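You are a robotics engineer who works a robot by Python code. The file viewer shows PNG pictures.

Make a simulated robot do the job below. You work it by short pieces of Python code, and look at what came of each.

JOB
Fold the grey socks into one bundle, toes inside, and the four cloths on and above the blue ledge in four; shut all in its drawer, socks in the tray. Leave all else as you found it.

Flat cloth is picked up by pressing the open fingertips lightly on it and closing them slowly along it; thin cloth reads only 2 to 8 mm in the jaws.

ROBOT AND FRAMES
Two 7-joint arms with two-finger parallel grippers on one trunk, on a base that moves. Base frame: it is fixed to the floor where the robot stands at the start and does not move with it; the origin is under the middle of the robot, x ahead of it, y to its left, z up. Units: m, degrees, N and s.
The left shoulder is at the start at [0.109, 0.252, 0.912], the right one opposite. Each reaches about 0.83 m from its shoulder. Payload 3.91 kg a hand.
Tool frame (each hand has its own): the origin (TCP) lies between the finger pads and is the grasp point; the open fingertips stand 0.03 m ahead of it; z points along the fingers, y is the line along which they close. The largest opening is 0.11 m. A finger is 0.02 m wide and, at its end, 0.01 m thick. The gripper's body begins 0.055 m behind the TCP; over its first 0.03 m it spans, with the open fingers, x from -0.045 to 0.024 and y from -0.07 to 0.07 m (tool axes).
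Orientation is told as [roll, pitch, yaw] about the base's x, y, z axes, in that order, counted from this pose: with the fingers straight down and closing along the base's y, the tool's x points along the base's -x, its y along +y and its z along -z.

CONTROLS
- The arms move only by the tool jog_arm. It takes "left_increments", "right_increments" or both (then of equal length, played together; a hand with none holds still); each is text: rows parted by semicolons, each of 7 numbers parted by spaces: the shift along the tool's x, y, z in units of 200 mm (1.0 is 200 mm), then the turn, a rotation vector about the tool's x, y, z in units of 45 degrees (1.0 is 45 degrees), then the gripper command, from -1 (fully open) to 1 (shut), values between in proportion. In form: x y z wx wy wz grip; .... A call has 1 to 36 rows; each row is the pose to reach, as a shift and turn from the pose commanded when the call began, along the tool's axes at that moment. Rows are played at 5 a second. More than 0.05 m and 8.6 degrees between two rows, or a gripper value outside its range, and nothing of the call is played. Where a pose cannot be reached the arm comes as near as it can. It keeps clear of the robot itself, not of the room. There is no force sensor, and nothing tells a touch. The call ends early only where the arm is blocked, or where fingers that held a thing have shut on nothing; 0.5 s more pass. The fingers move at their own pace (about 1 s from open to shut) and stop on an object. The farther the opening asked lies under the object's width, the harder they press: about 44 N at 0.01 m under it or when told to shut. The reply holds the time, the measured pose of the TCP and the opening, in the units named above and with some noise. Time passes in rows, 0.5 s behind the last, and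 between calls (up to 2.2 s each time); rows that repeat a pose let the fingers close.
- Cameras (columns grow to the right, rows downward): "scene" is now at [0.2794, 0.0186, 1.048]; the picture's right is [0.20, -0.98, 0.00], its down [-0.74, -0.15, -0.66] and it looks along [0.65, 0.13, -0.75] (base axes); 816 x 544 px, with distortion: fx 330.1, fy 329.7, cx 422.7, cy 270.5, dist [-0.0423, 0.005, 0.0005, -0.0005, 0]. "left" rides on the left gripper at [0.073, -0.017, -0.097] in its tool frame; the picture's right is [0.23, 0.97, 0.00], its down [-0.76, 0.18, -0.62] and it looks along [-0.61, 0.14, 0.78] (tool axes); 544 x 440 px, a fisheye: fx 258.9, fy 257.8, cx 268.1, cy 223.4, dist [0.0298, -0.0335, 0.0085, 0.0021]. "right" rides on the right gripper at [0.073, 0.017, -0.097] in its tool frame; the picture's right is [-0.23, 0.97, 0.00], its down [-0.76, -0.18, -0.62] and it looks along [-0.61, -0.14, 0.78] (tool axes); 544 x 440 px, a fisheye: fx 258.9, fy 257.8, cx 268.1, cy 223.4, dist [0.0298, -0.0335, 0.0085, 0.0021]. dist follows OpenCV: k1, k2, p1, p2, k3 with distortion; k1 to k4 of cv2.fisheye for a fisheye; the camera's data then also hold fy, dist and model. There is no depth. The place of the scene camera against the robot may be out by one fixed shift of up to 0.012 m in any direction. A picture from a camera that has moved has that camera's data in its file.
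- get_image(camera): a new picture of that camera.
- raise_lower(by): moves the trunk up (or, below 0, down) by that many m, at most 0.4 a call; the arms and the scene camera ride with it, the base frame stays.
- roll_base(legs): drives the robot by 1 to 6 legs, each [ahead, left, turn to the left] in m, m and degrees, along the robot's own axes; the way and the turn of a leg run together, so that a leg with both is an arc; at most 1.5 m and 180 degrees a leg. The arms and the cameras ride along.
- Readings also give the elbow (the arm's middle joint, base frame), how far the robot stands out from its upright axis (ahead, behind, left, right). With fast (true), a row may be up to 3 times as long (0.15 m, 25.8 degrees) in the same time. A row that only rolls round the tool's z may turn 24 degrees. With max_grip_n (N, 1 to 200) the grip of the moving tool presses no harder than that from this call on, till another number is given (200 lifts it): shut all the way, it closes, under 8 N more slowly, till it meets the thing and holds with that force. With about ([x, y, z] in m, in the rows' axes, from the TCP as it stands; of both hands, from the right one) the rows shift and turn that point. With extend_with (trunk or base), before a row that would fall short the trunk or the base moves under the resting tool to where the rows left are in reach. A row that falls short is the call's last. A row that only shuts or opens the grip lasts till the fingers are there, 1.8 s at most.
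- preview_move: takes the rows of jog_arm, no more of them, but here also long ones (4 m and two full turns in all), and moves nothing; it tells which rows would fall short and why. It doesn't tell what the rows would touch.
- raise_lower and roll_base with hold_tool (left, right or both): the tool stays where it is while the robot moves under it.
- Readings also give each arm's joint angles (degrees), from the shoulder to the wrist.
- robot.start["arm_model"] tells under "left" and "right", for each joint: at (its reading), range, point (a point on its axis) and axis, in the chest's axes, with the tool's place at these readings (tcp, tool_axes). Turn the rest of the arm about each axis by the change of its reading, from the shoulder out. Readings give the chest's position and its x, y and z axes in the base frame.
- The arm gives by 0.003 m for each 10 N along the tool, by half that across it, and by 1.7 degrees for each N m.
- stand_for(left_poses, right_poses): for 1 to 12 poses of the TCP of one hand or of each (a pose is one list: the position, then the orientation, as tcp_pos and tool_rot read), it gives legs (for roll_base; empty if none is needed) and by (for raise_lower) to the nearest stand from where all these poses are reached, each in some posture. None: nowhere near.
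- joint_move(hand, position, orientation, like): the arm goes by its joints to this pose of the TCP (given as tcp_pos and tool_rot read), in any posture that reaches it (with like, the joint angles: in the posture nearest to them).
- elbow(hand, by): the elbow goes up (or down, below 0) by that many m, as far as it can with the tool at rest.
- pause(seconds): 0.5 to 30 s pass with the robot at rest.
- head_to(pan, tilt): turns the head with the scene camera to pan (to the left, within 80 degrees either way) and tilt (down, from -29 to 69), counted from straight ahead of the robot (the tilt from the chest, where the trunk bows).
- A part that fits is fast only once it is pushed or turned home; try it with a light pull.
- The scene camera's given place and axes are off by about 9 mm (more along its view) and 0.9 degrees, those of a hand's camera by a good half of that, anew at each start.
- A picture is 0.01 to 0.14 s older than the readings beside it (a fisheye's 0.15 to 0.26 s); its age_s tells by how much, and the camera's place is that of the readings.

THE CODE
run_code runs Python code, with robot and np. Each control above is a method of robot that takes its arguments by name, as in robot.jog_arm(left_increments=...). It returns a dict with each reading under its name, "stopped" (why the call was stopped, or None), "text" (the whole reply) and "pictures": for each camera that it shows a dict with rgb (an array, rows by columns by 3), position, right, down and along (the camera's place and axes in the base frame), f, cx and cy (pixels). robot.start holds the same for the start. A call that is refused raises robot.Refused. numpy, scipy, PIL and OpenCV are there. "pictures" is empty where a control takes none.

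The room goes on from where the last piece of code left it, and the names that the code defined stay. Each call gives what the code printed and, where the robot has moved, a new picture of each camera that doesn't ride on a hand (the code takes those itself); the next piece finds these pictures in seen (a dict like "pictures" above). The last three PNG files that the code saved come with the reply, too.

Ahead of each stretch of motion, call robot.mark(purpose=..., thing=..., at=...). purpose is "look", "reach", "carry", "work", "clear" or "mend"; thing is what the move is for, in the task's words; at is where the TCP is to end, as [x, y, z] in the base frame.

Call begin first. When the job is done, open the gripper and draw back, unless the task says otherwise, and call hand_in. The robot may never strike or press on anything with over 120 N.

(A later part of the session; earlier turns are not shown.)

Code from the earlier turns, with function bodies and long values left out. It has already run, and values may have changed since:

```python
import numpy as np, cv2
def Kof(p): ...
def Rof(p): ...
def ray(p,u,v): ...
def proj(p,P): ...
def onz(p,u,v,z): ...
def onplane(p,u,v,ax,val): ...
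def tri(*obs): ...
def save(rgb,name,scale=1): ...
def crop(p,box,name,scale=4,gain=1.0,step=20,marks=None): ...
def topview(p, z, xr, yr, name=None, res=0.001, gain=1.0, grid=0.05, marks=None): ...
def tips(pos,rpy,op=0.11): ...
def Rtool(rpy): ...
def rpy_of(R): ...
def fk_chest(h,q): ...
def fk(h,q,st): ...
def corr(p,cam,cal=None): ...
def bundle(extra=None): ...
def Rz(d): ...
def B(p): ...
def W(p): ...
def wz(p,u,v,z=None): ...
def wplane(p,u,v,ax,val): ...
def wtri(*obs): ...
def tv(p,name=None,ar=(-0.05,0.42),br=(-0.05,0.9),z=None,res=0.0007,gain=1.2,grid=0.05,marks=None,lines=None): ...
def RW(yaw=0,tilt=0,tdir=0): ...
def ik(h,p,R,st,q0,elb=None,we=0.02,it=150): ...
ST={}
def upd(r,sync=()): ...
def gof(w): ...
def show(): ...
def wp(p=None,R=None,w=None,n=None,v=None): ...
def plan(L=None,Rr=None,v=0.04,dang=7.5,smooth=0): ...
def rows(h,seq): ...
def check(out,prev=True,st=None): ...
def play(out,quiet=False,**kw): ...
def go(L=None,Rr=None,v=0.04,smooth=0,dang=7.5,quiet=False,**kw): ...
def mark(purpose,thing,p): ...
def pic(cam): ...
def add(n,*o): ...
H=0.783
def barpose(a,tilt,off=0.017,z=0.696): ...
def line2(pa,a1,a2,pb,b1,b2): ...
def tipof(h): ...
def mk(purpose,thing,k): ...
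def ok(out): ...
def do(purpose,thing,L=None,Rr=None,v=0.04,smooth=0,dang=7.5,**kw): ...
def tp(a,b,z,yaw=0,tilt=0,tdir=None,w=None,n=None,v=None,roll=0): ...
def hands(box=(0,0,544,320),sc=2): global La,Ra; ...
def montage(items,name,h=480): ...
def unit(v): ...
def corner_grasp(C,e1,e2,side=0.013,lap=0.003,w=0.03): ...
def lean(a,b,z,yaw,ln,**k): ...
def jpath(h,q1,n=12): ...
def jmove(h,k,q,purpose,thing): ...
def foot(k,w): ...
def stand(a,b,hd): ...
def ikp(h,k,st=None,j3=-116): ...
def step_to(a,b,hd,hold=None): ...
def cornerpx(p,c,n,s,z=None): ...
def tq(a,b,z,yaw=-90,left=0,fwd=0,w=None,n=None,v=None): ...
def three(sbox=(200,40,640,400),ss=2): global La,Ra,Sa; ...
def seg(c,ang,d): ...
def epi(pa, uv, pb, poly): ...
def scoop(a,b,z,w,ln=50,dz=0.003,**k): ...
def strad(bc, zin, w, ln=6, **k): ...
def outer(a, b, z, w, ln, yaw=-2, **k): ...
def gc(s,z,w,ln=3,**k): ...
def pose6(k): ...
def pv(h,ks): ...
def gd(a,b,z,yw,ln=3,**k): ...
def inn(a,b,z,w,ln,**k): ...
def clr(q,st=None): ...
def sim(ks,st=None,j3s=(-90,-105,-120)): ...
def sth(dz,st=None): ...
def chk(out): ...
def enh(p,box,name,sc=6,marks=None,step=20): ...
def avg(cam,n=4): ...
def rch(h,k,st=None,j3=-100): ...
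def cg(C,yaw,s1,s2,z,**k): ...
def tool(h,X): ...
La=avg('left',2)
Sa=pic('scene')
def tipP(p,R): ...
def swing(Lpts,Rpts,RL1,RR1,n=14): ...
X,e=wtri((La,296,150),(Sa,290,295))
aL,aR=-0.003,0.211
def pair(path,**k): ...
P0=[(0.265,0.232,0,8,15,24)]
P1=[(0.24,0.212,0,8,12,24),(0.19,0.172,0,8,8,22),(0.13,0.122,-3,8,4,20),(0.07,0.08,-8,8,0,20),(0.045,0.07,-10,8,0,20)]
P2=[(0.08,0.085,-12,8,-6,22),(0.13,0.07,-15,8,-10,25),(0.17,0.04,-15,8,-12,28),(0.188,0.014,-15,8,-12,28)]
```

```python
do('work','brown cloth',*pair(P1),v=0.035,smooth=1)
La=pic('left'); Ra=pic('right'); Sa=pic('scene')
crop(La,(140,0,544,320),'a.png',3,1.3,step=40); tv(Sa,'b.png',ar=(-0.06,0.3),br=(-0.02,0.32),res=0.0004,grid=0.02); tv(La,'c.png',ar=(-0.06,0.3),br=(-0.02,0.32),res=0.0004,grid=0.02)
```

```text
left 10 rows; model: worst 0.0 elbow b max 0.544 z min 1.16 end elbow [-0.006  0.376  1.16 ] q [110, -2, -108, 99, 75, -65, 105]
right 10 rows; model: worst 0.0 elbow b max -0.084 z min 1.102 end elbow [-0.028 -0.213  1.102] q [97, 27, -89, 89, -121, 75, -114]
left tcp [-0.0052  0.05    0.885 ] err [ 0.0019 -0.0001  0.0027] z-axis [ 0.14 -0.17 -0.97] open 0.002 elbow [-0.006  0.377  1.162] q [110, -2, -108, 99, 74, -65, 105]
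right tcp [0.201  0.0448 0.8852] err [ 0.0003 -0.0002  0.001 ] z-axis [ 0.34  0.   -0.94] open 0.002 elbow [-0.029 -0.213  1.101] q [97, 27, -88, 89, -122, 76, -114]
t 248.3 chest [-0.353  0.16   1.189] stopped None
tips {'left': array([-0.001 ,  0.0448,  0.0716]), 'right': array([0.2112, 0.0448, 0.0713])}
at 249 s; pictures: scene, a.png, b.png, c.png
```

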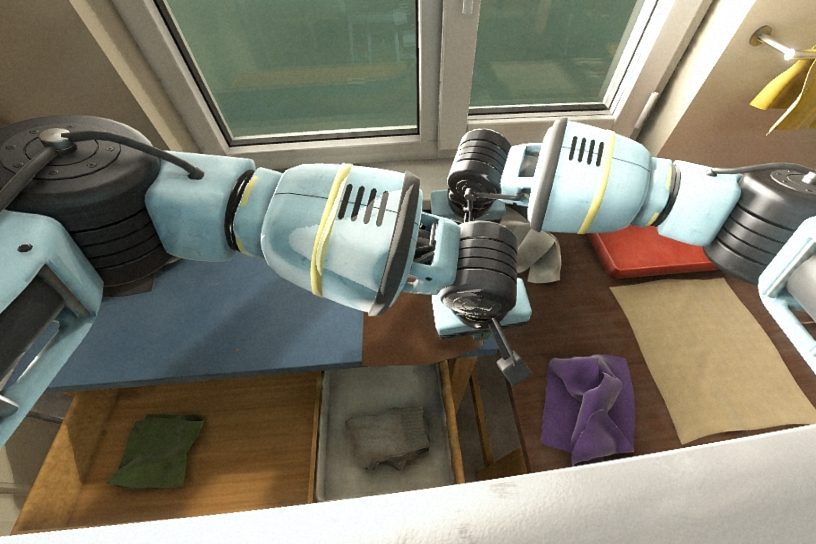

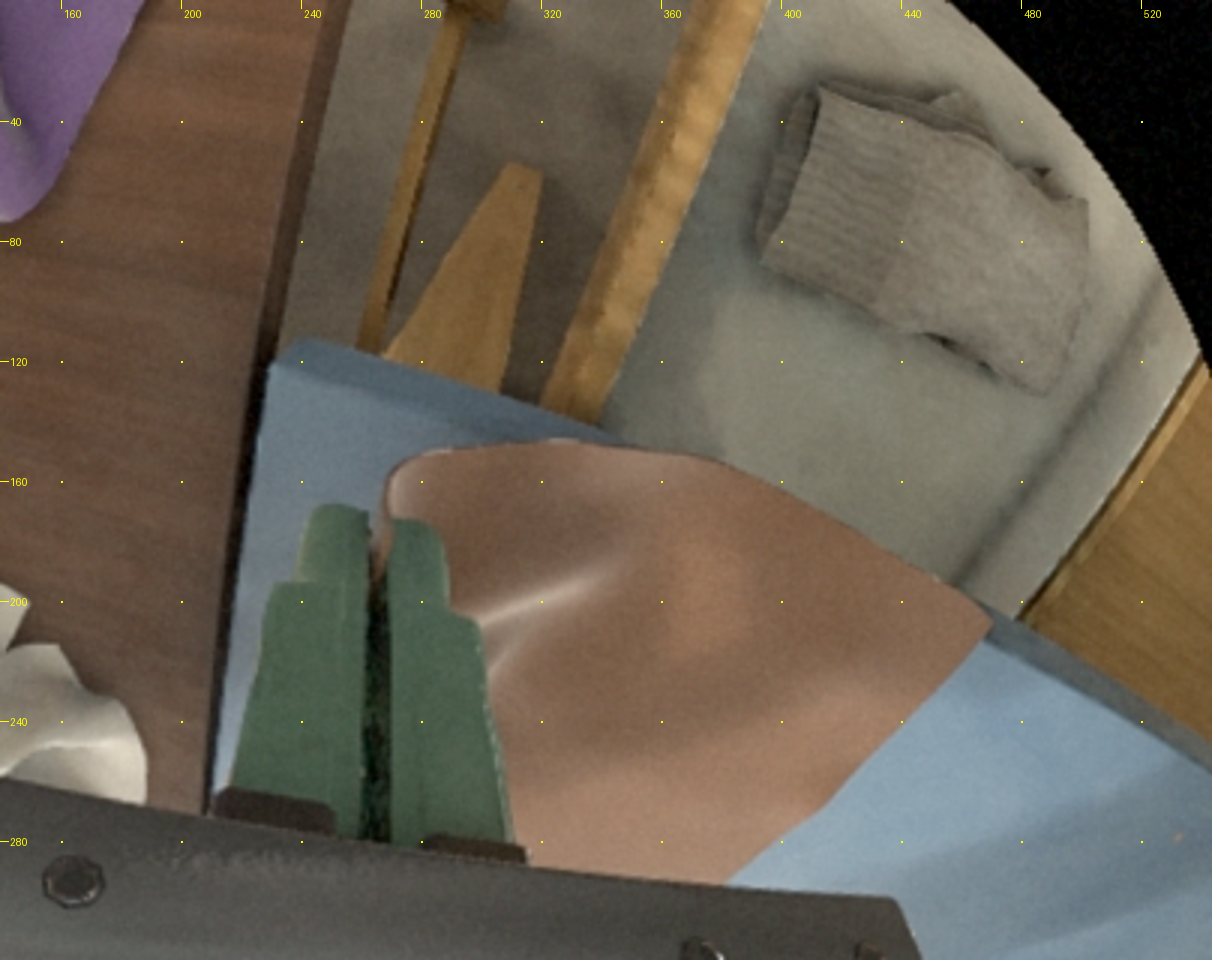

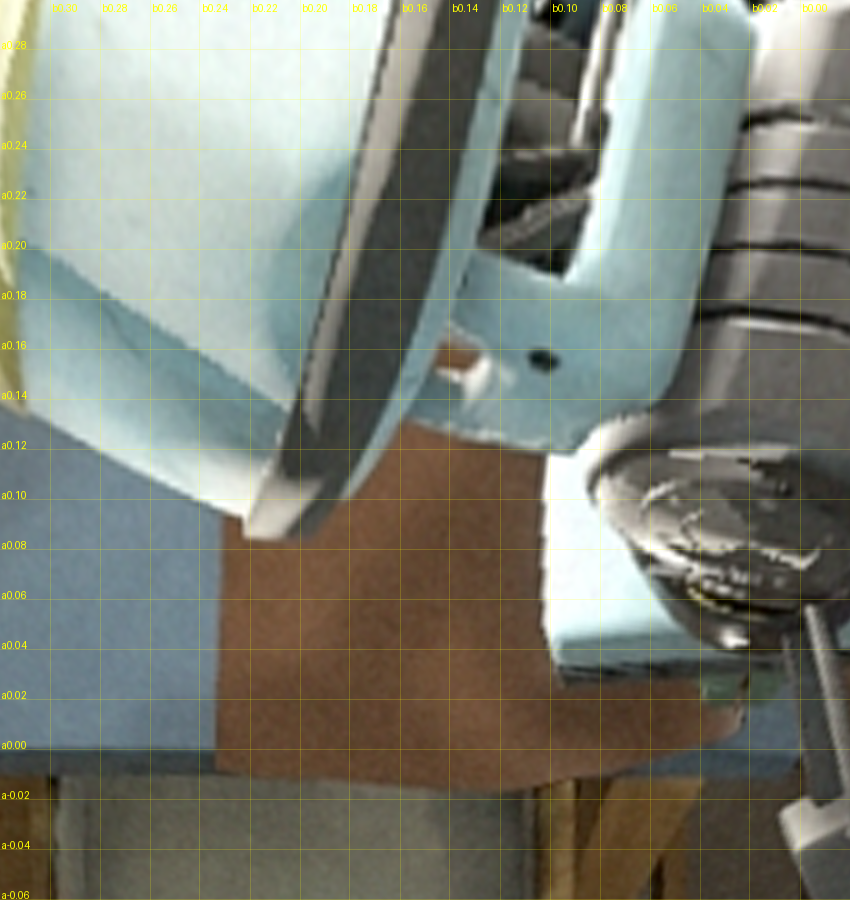

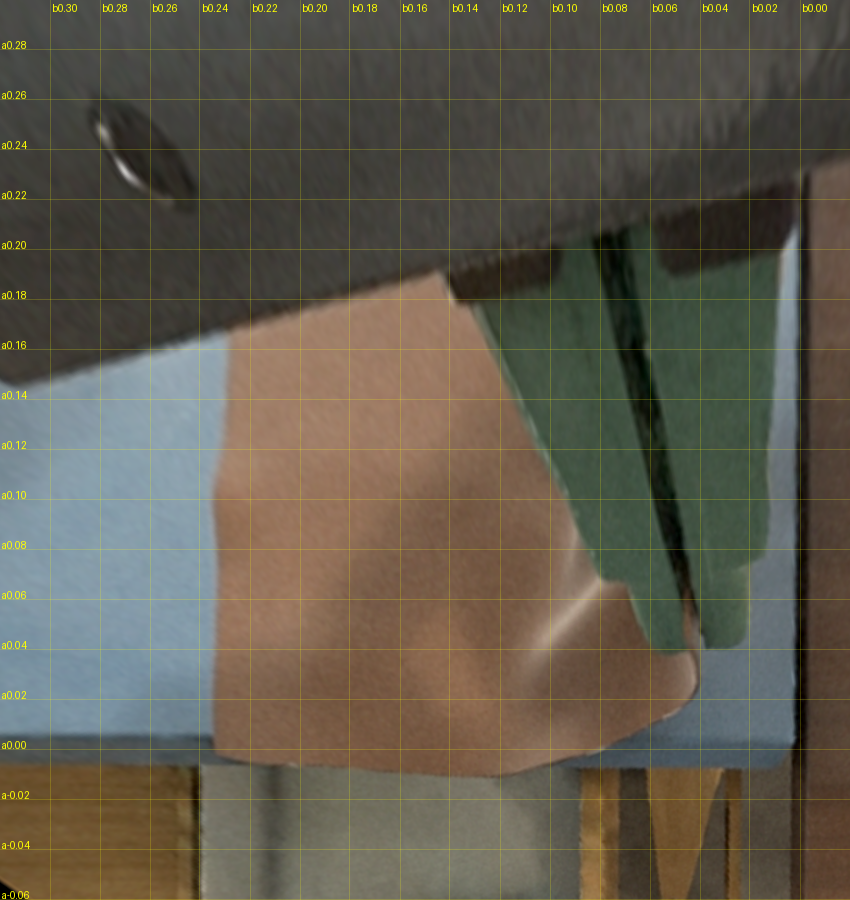

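```python
crop(Ra,(140,0,544,320),'a.png',3,1.3,step=40); tv(Ra,'c.png',ar=(0.0,0.34),br=(-0.02,0.32),res=0.0004,grid=0.02)
```

```text
at 249 s; pictures: a.png, c.png
```

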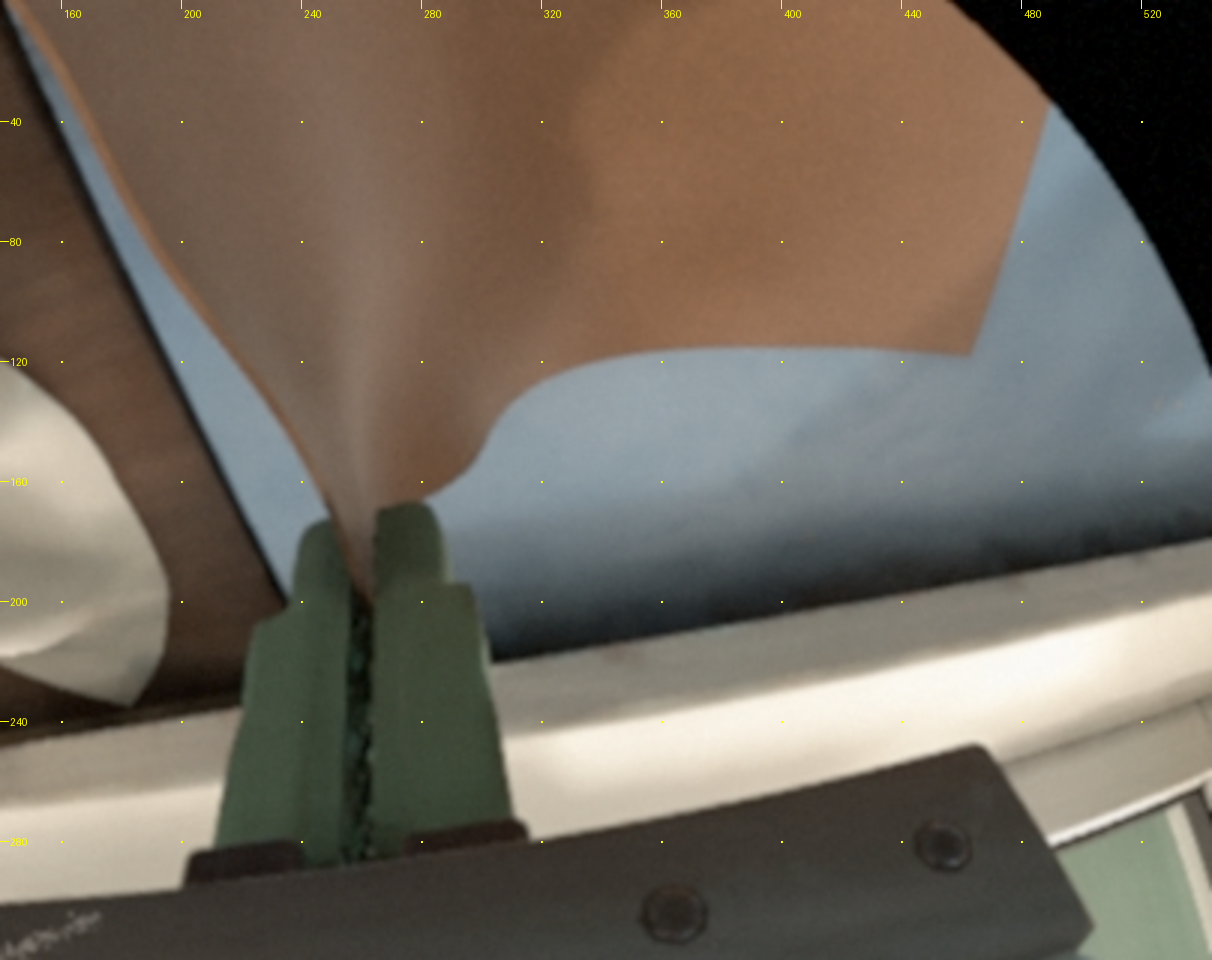

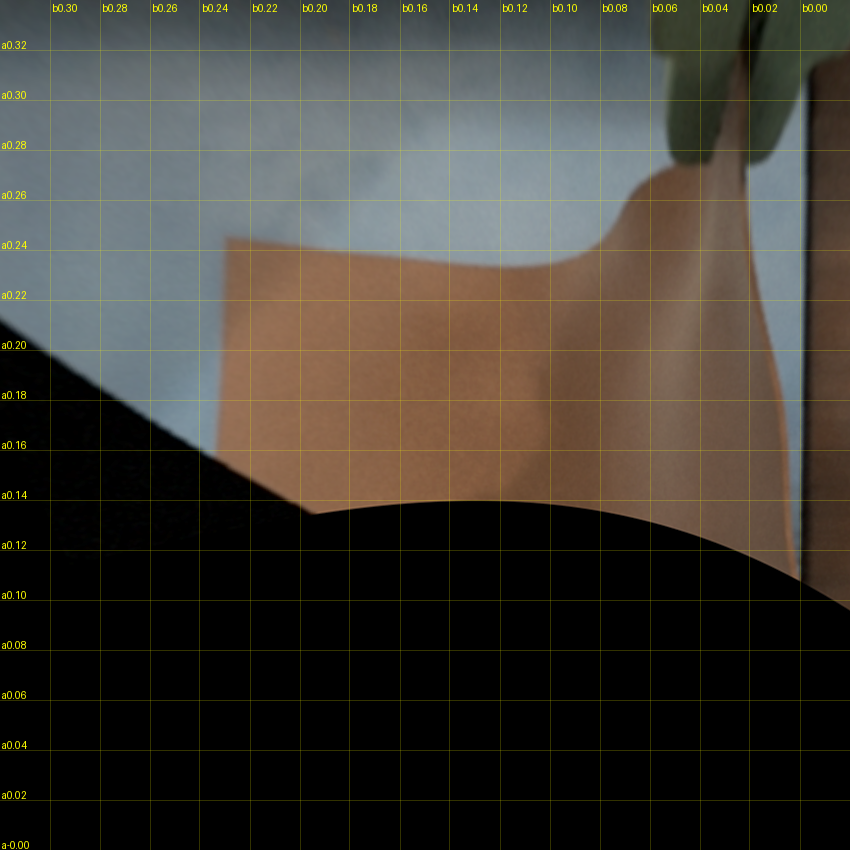

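```python
def pair2(path,**k):
    L=[tq(al,b_+0.002,z,0,ll,fl,**k) for al,ar,b_,z,ll,fl,lr,fr in path]; R=[tq(ar,b_-0.002,z+0.004,0,lr,fr,**k) for al,ar,b_,z,ll,fl,lr,fr in path]; return L,R
P2=[(0.0,0.217,0.088,0.087,-12,6,-5,22),(0.004,0.223,0.14,0.072,-15,4,-9,24),(0.007,0.227,0.182,0.04,-15,3,-12,26),(0.008,0.229,0.20,0.011,-15,3,-12,26)]
do('work','brown cloth',*pair2(P2),v=0.03,smooth=1)
La=pic('left'); Ra=pic('right'); Sa=pic('scene')
crop(La,(40,0,444,300),'a.png',3,1.3,step=40); crop(Ra,(40,0,444,300),'b.png',3,1.3,step=40)
```

```text
left 8 rows; model: worst 0.0 elbow b max 0.539 z min 1.132 end elbow [-0.033  0.539  1.132] q [105, 26, -114, 112, 69, -52, 92]
right 8 rows; model: worst 0.0 elbow b max -0.013 z min 1.074 end elbow [-0.024 -0.013  1.074] q [93, -8, -96, 52, -132, 76, -109]
left tcp [0.0081 0.2098 0.8256] err [0.0016 0.     0.0027] z-axis [ 0.06 -0.26 -0.96] open 0.002 elbow [-0.033  0.541  1.133] q [105, 26, -114, 112, 69, -52, 92]
right tcp [0.2167 0.2034 0.8268] err [ 0.0006 -0.0002  0.0023] z-axis [ 0.43 -0.19 -0.88] open 0.002 elbow [-0.024 -0.012  1.076] q [93, -8, -97, 52, -131, 76, -109]
t 250.5 chest [-0.353  0.16   1.19 ] stopped None
tips {'left': array([0.0099, 0.2019, 0.0133]), 'right': array([0.2297, 0.1976, 0.0139])}
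at 251 s; pictures: scene, a.png, b.png
```

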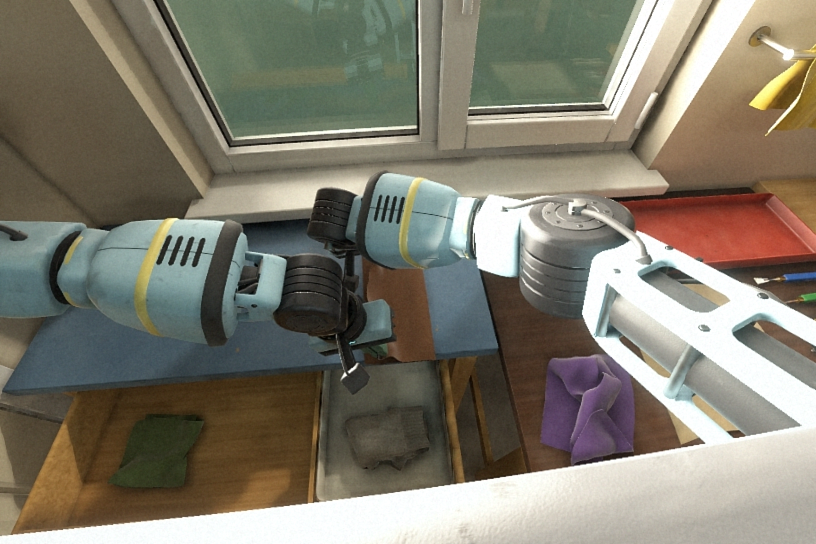

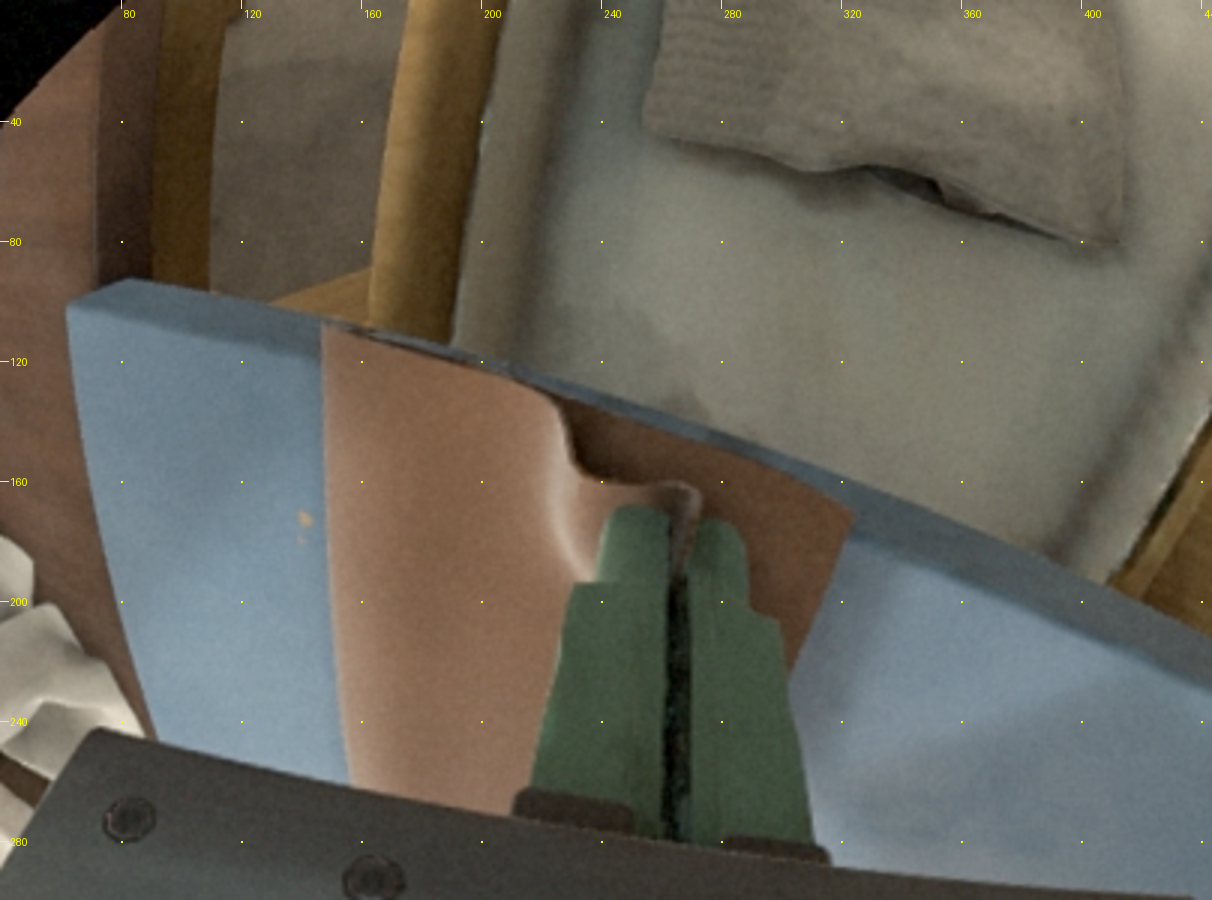

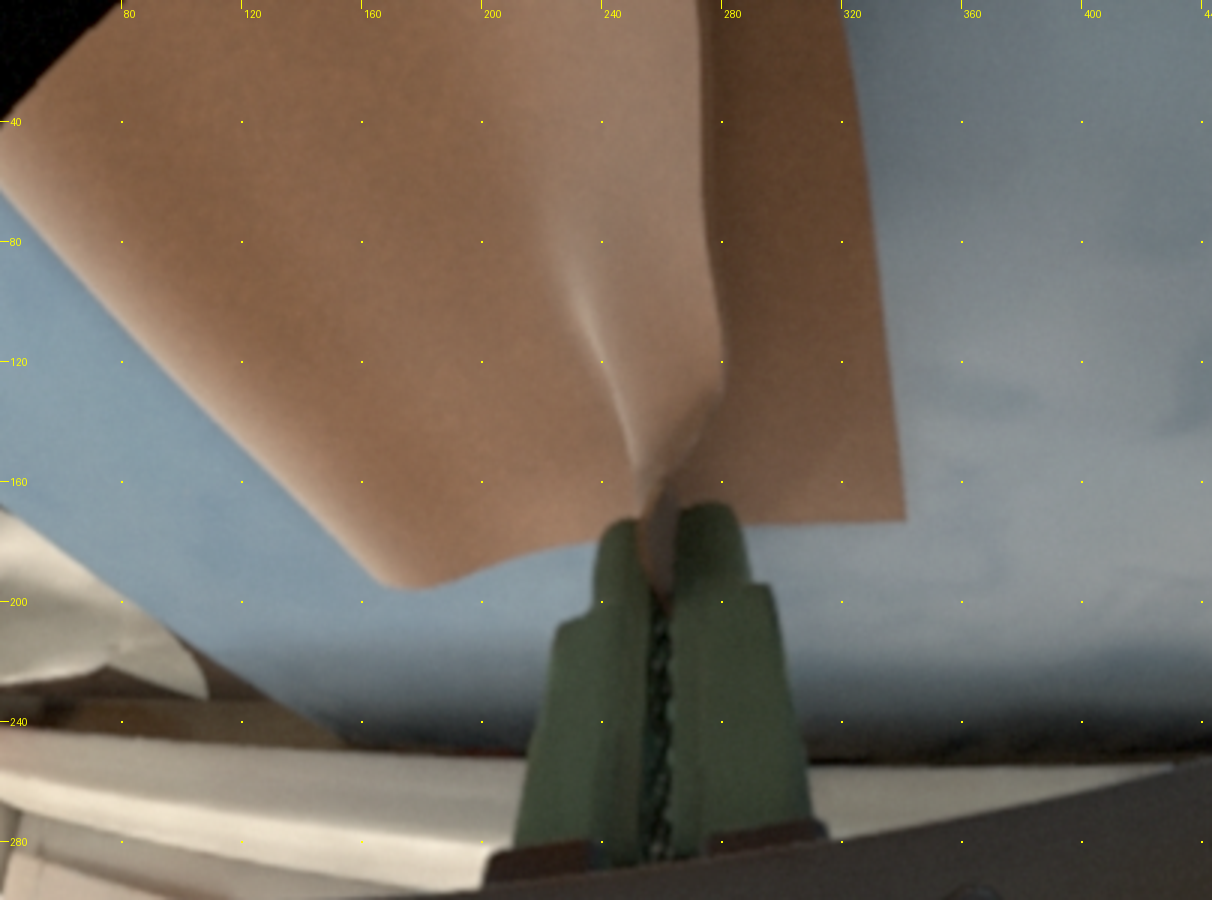

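```python
print('crease near',wz(La,147,108,H+0.004),wz(La,152,220,H+0.004),'corner near',wz(La,324,170,H))
print('crease far',wz(Ra,165,192,H+0.004),wz(Ra,80,105,H+0.004),'corner far',wz(Ra,341,173,H))
tv(Sa,'c.png',ar=(-0.06,0.3),br=(0.04,0.32),res=0.0004,grid=0.02)
```

```text
crease near [-0.011   0.1166  0.787 ] [0.0854 0.1176 0.787 ] corner near [-0.0044  0.2317  0.783 ]
crease far [0.2502 0.1131 0.787 ] [0.1574 0.1147 0.787 ] corner far [0.2477 0.2385 0.783 ]
at 251 s; pictures: c.png
```

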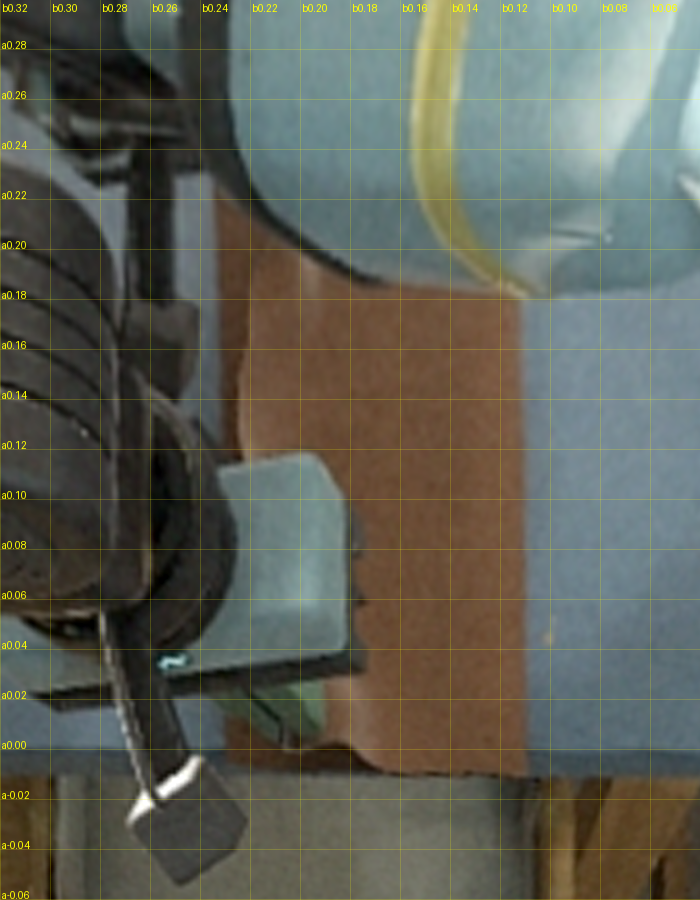

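```python
Lk=[tq(0.008,0.214,0.011,0,-15,3,w=0.018,n=1),tq(0.008,0.240,0.011,0,-12,3,w=0.035,n=2),tq(0.005,0.255,0.04,0,-8,3,n=2)]
Rk=[tq(0.229,0.210,0.015,0,-11,26,w=0.018,n=1),tq(0.229,0.236,0.015,0,-6,27,w=0.035,n=2),tq(0.225,0.245,0.045,0,0,27,n=2)]
do('clear','brown cloth',Lk,Rk)
Lk=[tq(-0.005,0.23,0.06,-40,0,12),inn(0.0,0.175,0.045,0.04,32)]
Rk=[tq(0.20,0.10,0.13,-30,15,20),tq(0.14,-0.03,0.17,-70,35,5)]
do('reach','brown cloth',Lk,Rk,smooth=1,dang=8.3)
La=pic('left'); Ra=pic('right'); Sa=pic('scene')
crop(La,(100,0,544,320),'a.png',2,1.3,step=40); tv(Sa,'b.png',ar=(-0.06,0.3),br=(0.04,0.32),res=0.0004,grid=0.02); tv(La,'c.png',ar=(-0.06,0.3),br=(0.04,0.32),res=0.0004,grid=0.02)
```

```text
left 5 rows; model: worst 0.0 elbow b max 0.566 z min 1.134 end elbow [-0.042  0.566  1.165] q [111, 31, -116, 118, 73, -59, 90]
right 5 rows; model: worst 0.0 elbow b max 0.005 z min 1.072 end elbow [-0.02  -0.021  1.083] q [94, -6, -93, 58, -131, 71, -107]
left tcp [0.0047 0.2588 0.8548] err [ 0.0012 -0.0003  0.0021] z-axis [ 0.06 -0.14 -0.99] open 0.0353 elbow [-0.041  0.567  1.165] q [112, 31, -116, 118, 73, -60, 91]
right tcp [0.2115 0.245  0.8563] err [ 0.0001 -0.      0.0016] z-axis [ 0.45 -0.   -0.89] open 0.035 elbow [-0.018 -0.022  1.084] q [95, -6, -93, 59, -130, 71, -106]
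t 252.0 chest [-0.352  0.16   1.189] stopped None
tips {'left': array([0.0064, 0.2546, 0.0417]), 'right': array([0.2251, 0.2449, 0.0429])}
left 13 rows; model: worst 0.0 elbow b max 0.556 z min 1.17 end elbow [-0.007  0.37   1.207] q [120, -4, -132, 123, 46, -74, 52]
right 13 rows; model: worst 0.0 elbow b max -0.059 z min 1.085 end elbow [-0.122 -0.336  1.087] q [83, 52, -59, 99, -83, 74, -70]
left tcp [-0.0311  0.175   0.8456] err [ 0.0018 -0.      0.0028] z-axis [ 0.53 -0.   -0.85] open 0.0413 elbow [-0.006  0.374  1.207] q [120, -4, -131, 123, 46, -74, 51]
right tcp [ 0.138  -0.0465  0.9796] err [0.0002 0.0007 0.0021] z-axis [ 0.07  0.57 -0.82] open 0.035 elbow [-0.122 -0.334  1.084] q [82, 52, -57, 99, -83, 75, -69]
t 255.2 chest [-0.352  0.161  1.189] stopped None
tips {'left': array([-0.0152,  0.175 ,  0.0372]), 'right': array([ 0.1402, -0.0294,  0.168 ])}
at 255 s; pictures: scene, a.png, b.png, c.png
```

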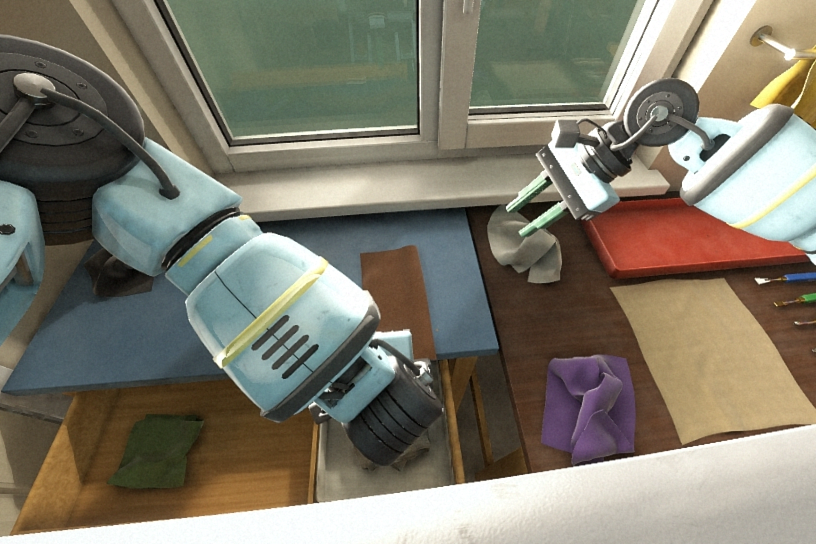

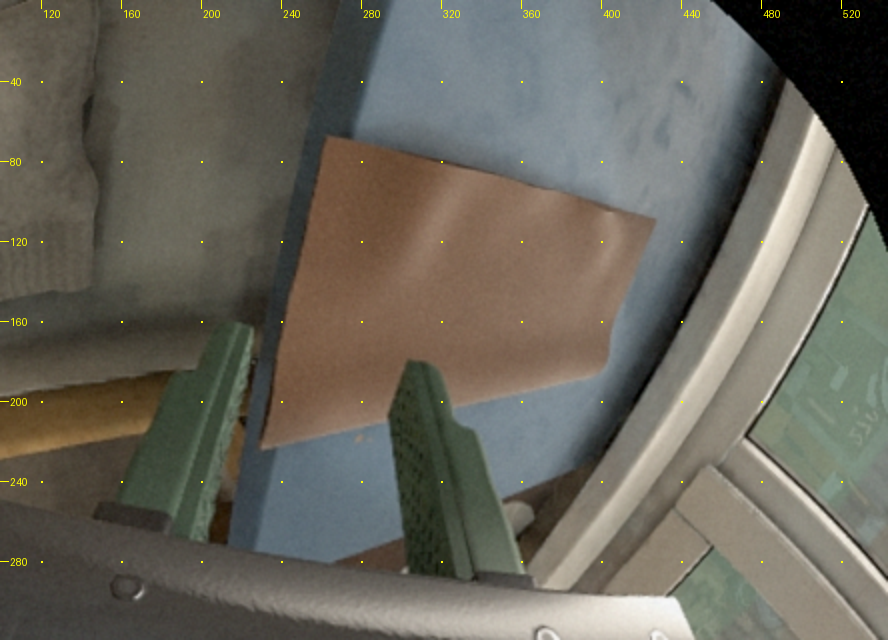

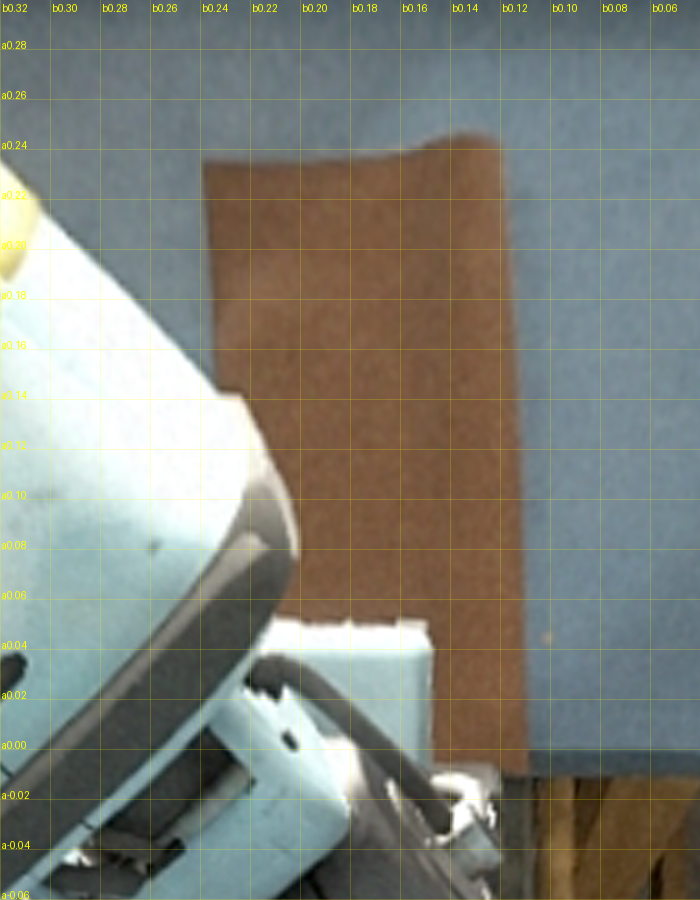

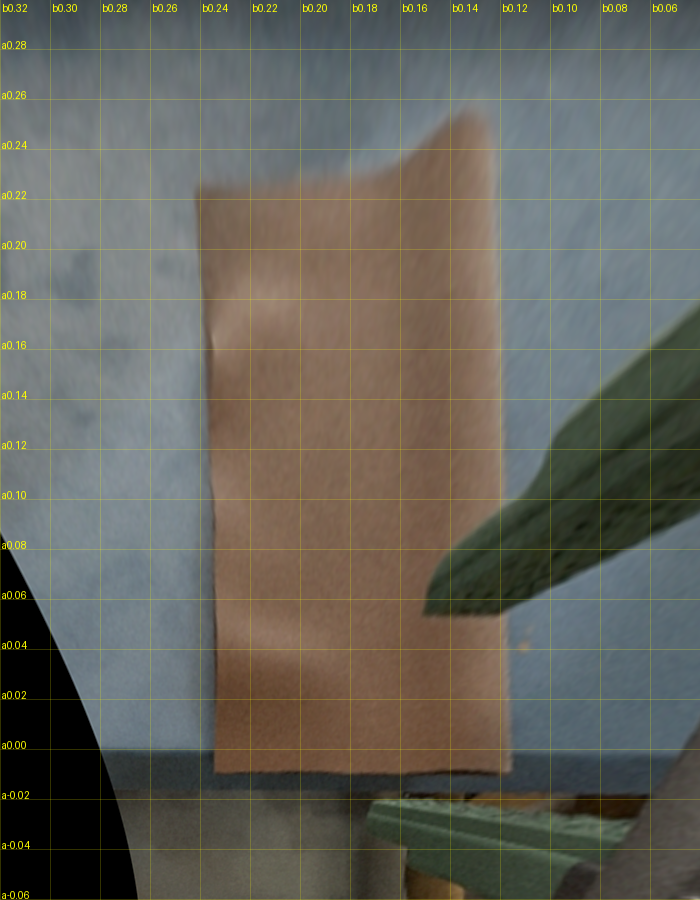

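```python
upd({},sync=('left','right'))
bg=0.176
Lk=[inn(0.004,bg,0.018,0.038,46),inn(0.013,bg,0.004,0.036,50,v=0.02),inn(0.013,bg,-0.002,0.034,50,n=1),inn(0.001,bg,-0.002,0.030,50,n=2)]
do('reach','brown cloth',Lk)
La=pic('left'); crop(La,(140,40,440,300),'a.png',4,1.3,step=20)
```

```text
left 6 rows; model: worst 0.0 elbow b max 0.353 z min 1.135 end elbow [-0.02   0.319  1.135] q [108, -14, -144, 115, 30, -90, 65]
left tcp [-0.0319  0.1757  0.7888] err [-0.0002 -0.0003  0.    ] z-axis [ 0.77  0.   -0.64] open 0.0304 elbow [-0.02   0.37   1.089] q [99, -4, -136, 115, 21, -97, 52]
right tcp [ 0.1378 -0.0469  0.9794] err [-0.0003 -0.0004 -0.0002] z-axis [ 0.07  0.57 -0.82] open 0.035 elbow [-0.122 -0.334  1.084] q [82, 52, -57, 99, -84, 75, -70]
t 256.9 chest [-0.353  0.16   1.19 ] stopped None
tips {'left': array([-0.0087,  0.1758, -0.0134])}
at 257 s; pictures: scene, a.png
```

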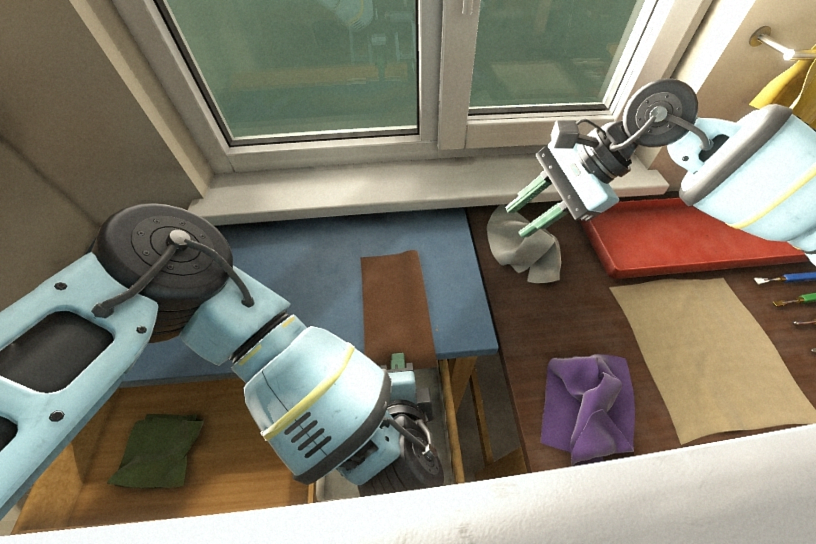

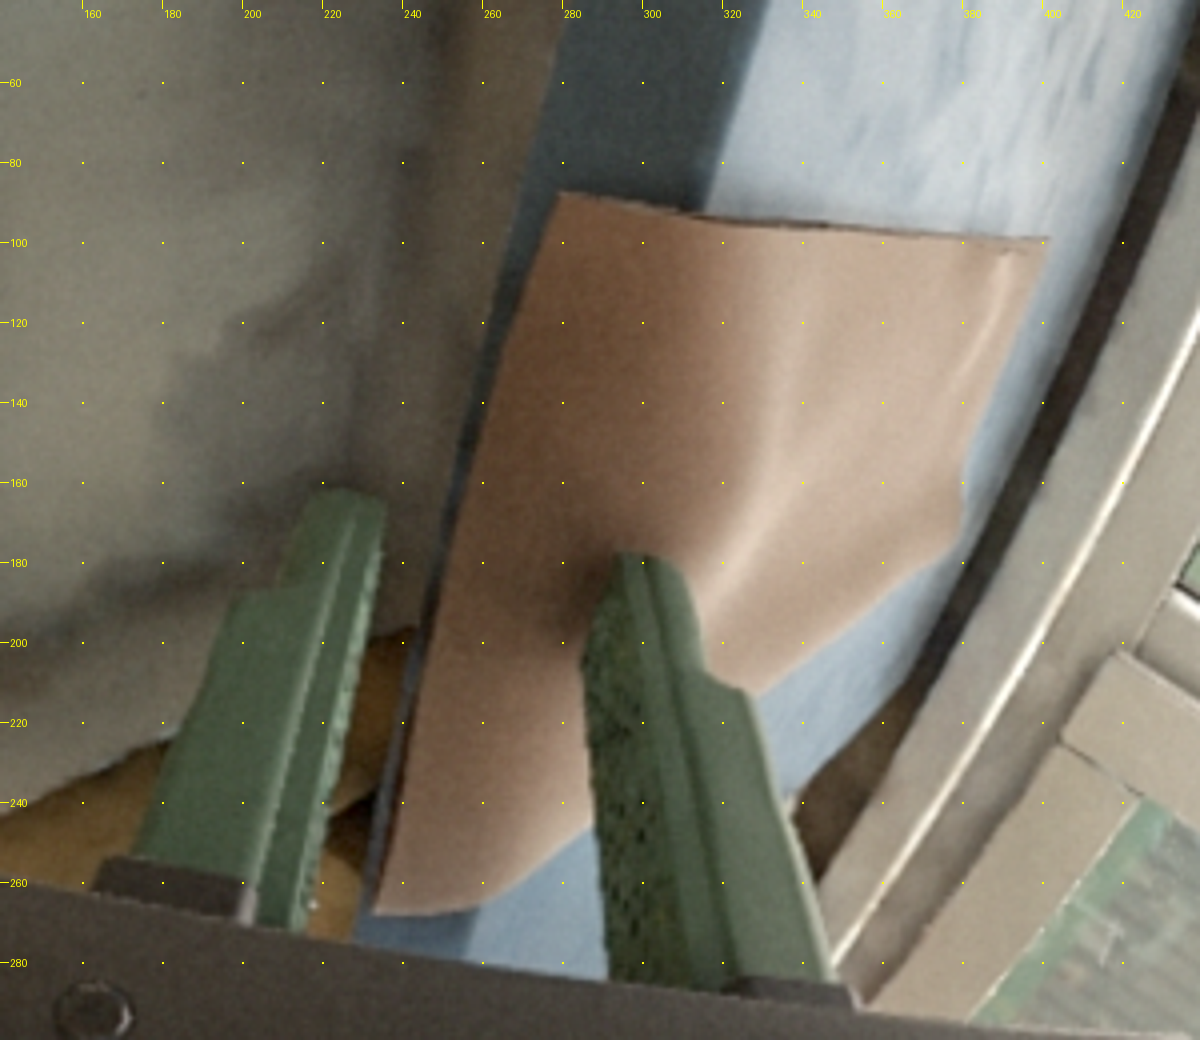

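```python
print('cam',W(La['position'])-[0,0,H])
for nm,uv in (('top edge',(326,55)),('top edge',(257,275)),('bottom edge',(276,55)),('bottom edge',(229,272)),('end',(248,195)),('end',(254,165))):
    print(nm,[ (wplane(La,*uv,0,a_)-[0,0,H]).round(4).tolist() for a_ in (-0.021,0.0)])
Sa=pic('scene'); tv(Sa,'b.png',ar=(-0.06,0.3),br=(0.04,0.32),res=0.0004,grid=0.02)
```

```text
cam [-0.113   0.2468  0.0559]
top edge [[-0.021, 0.2501, 0.0075], [0.0, 0.2508, -0.0035]]
top edge [[-0.021, 0.1262, 0.0067], [0.0, 0.0987, -0.0046]]
bottom edge [[-0.021, 0.2448, -0.0149], [0.0, 0.2443, -0.0311]]
bottom edge [[-0.021, 0.1086, -0.0149], [0.0, 0.077, -0.0311]]
end [[-0.021, 0.1741, -0.0124], [0.0, 0.1575, -0.0279]]
end [[-0.021, 0.1917, -0.0127], [0.0, 0.1791, -0.0284]]
at 257 s; pictures: b.png
```

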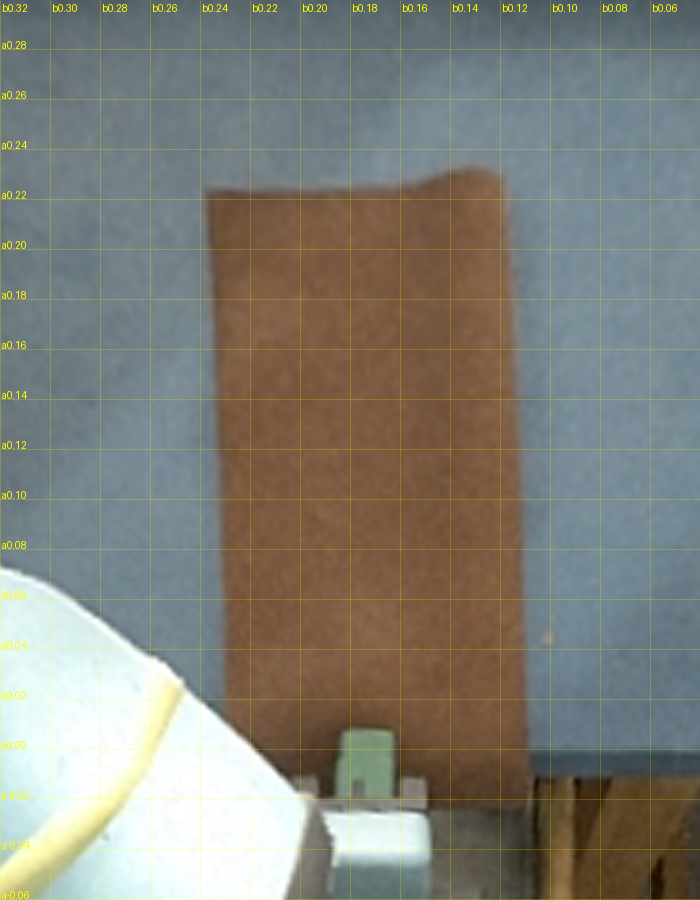

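```python
def outr(a,b,z,w,ln,shut=False,**k):
    y=np.array([np.cos(np.radians(ln)),0,np.sin(np.radians(ln))]); c=np.array([a,b,z])+y*w/2
    return tq(*c,-90.5,0,ln,w=0.0 if shut else w,**k)
Lk=[outr(-0.016,bg,-0.027,0.040,50,n=1),outr(-0.0065,bg,-0.026,0.040,50,n=1),outr(-0.006,bg,-0.014,0.024,50,n=1),outr(-0.005,bg,-0.002,0.004,50,shut=True,n=1)]
do('reach','brown cloth',Lk)
La=pic('left'); crop(La,(140,40,440,300),'a.png',3,1.3,step=20)
if ST['left_opening']>0.0015:
    Lk=[tq(-0.018,bg,0.05,-90.5,0,36),tq(-0.028,bg,0.095,-90.5,0,22),tq(-0.028,bg,0.122,-90.5,0,12)]
    do('work','brown cloth',Lk,smooth=1,v=0.03)
    La=pic('left'); Sa=pic('scene'); Ra=pic('right'); crop(La,(140,0,500,300),'b.png',3,1.3,step=20); tv(La,'c.png',ar=(-0.06,0.22),br=(0.04,0.32),z=H-0.001,res=0.0004,grid=0.02)
```

```text
left 4 rows; model: worst 0.0 elbow b max 0.377 z min 1.093 end elbow [-0.016  0.375  1.1  ] q [101, -4, -135, 117, 22, -96, 51]
left tcp [-0.0251  0.176   0.8041] err [0.0016 0.     0.0023] z-axis [ 0.78  0.   -0.63] open 0.0026 elbow [-0.016  0.375  1.099] q [101, -4, -135, 117, 22, -97, 51]
right tcp [ 0.1377 -0.047   0.9794] err [-0.0003 -0.0005 -0.0002] z-axis [ 0.07  0.57 -0.82] open 0.035 elbow [-0.122 -0.334  1.084] q [82, 52, -57, 99, -84, 75, -70]
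t 258.4 chest [-0.353  0.16   1.19 ] stopped None
tips {'left': array([-0.0019,  0.176 ,  0.0021])}
left 6 rows; model: worst 0.0 elbow b max 0.466 z min 1.125 end elbow [-0.009  0.466  1.205] q [117, 13, -106, 123, 75, -78, 21]
left tcp [-0.0345  0.176   0.9338] err [-0.0003 -0.     -0.0005] z-axis [ 0.21  0.   -0.98] open 0.0026 elbow [-0.008  0.464  1.205] q [118, 13, -106, 123, 74, -79, 21]
right tcp [ 0.1379 -0.0468  0.9795] err [-0.0001 -0.0003 -0.0001] z-axis [ 0.07  0.57 -0.82] open 0.035 elbow [-0.122 -0.334  1.084] q [82, 52, -57, 99, -84, 75, -69]
t 260.7 chest [-0.352  0.16   1.189] stopped None
tips {'left': array([-0.0282,  0.1761,  0.1214])}
at 261 s; pictures: scene, a.png, b.png, c.png
```

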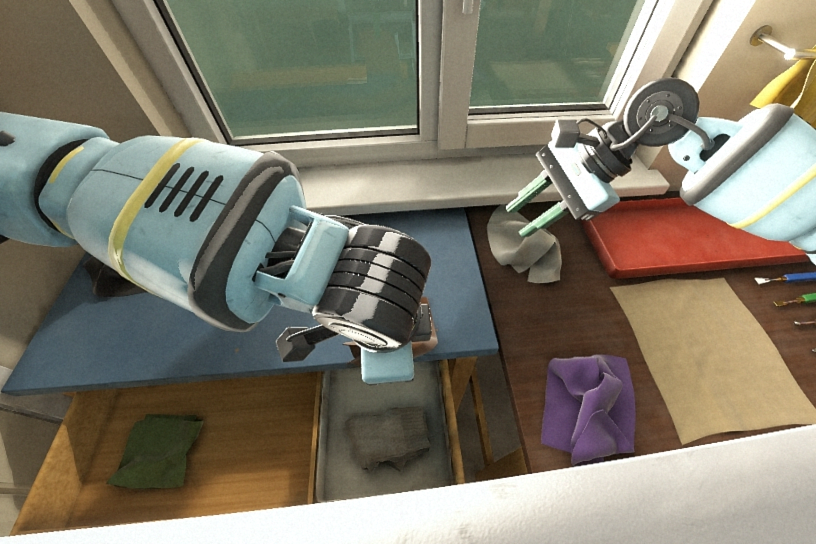

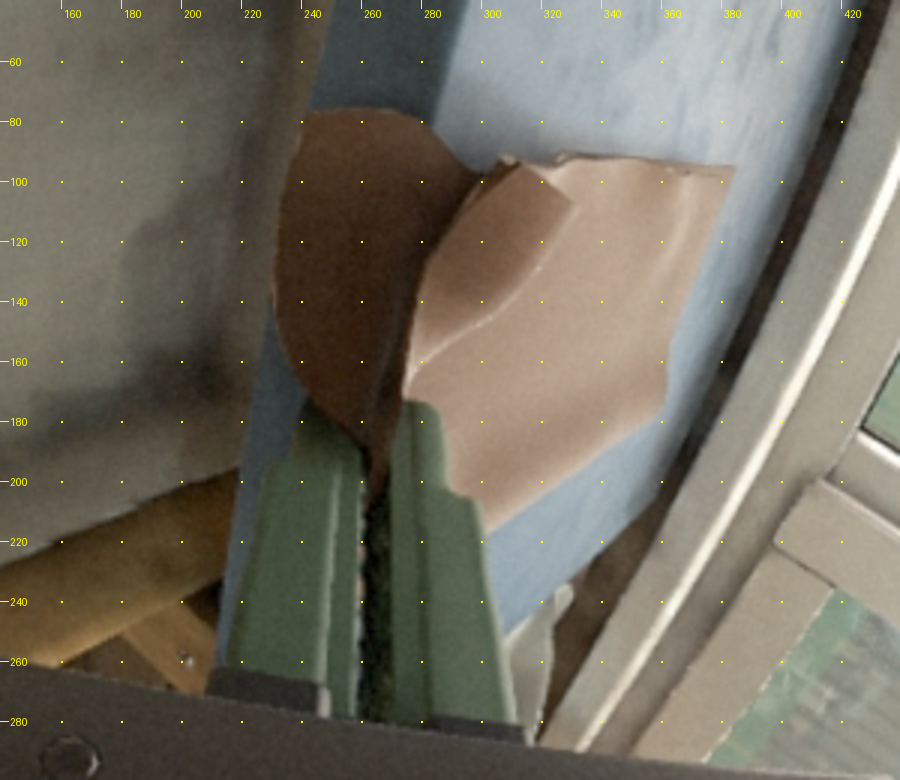

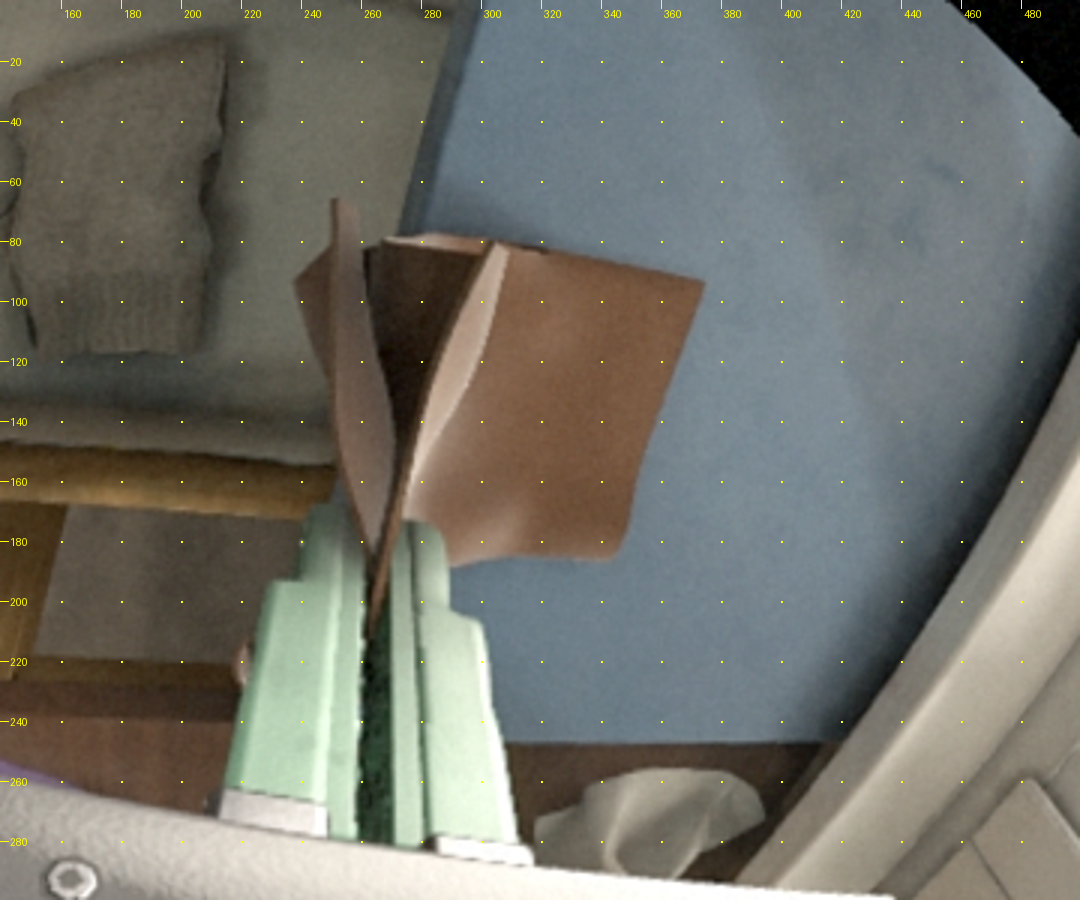

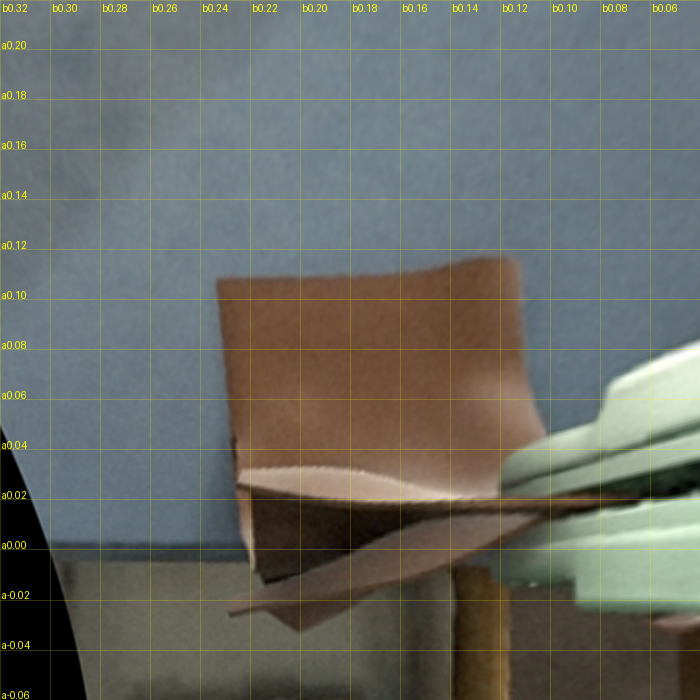

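```python
Lk=[tq(0.002,bg,0.108,-90.5,0,0),tq(0.045,bg,0.085,-90.5,0,-12),tq(0.080,bg,0.048,-90.5,0,-22),tq(0.088,bg,0.028,-90.5,0,-26,v=0.02),tq(0.088,bg,0.012,-90.5,0,-26,v=0.02)]
do('work','brown cloth',Lk,smooth=1,v=0.03)
La=pic('left'); Sa=pic('scene'); crop(La,(60,0,420,300),'a.png',3,1.3,step=20); tv(La,'c.png',ar=(-0.06,0.18),br=(0.06,0.30),z=H+0.002,res=0.0003,grid=0.02); crop(Sa,(320,250,480,390),'b.png',6,1.3,step=20)
```

```text
left 9 rows; model: worst 0.0 elbow b max 0.475 z min 1.094 end elbow [-0.016  0.388  1.094] q [98, 0, -103, 51, 108, -88, -42]
left tcp [0.1016 0.1756 0.8213] err [ 0.0004 -0.0004 -0.0007] z-axis [-0.43  0.   -0.9 ] open 0.0026 elbow [-0.017  0.388  1.092] q [97, 0, -102, 51, 106, -88, -42]
right tcp [ 0.1379 -0.0468  0.9795] err [-0.0001 -0.0003 -0.0001] z-axis [ 0.07  0.57 -0.82] open 0.035 elbow [-0.122 -0.334  1.084] q [82, 52, -57, 99, -84, 75, -69]
t 263.6 chest [-0.352  0.16   1.189] stopped None
tips {'left': array([0.0886, 0.1757, 0.0113])}
at 264 s; pictures: scene, a.png, c.png, b.png
```

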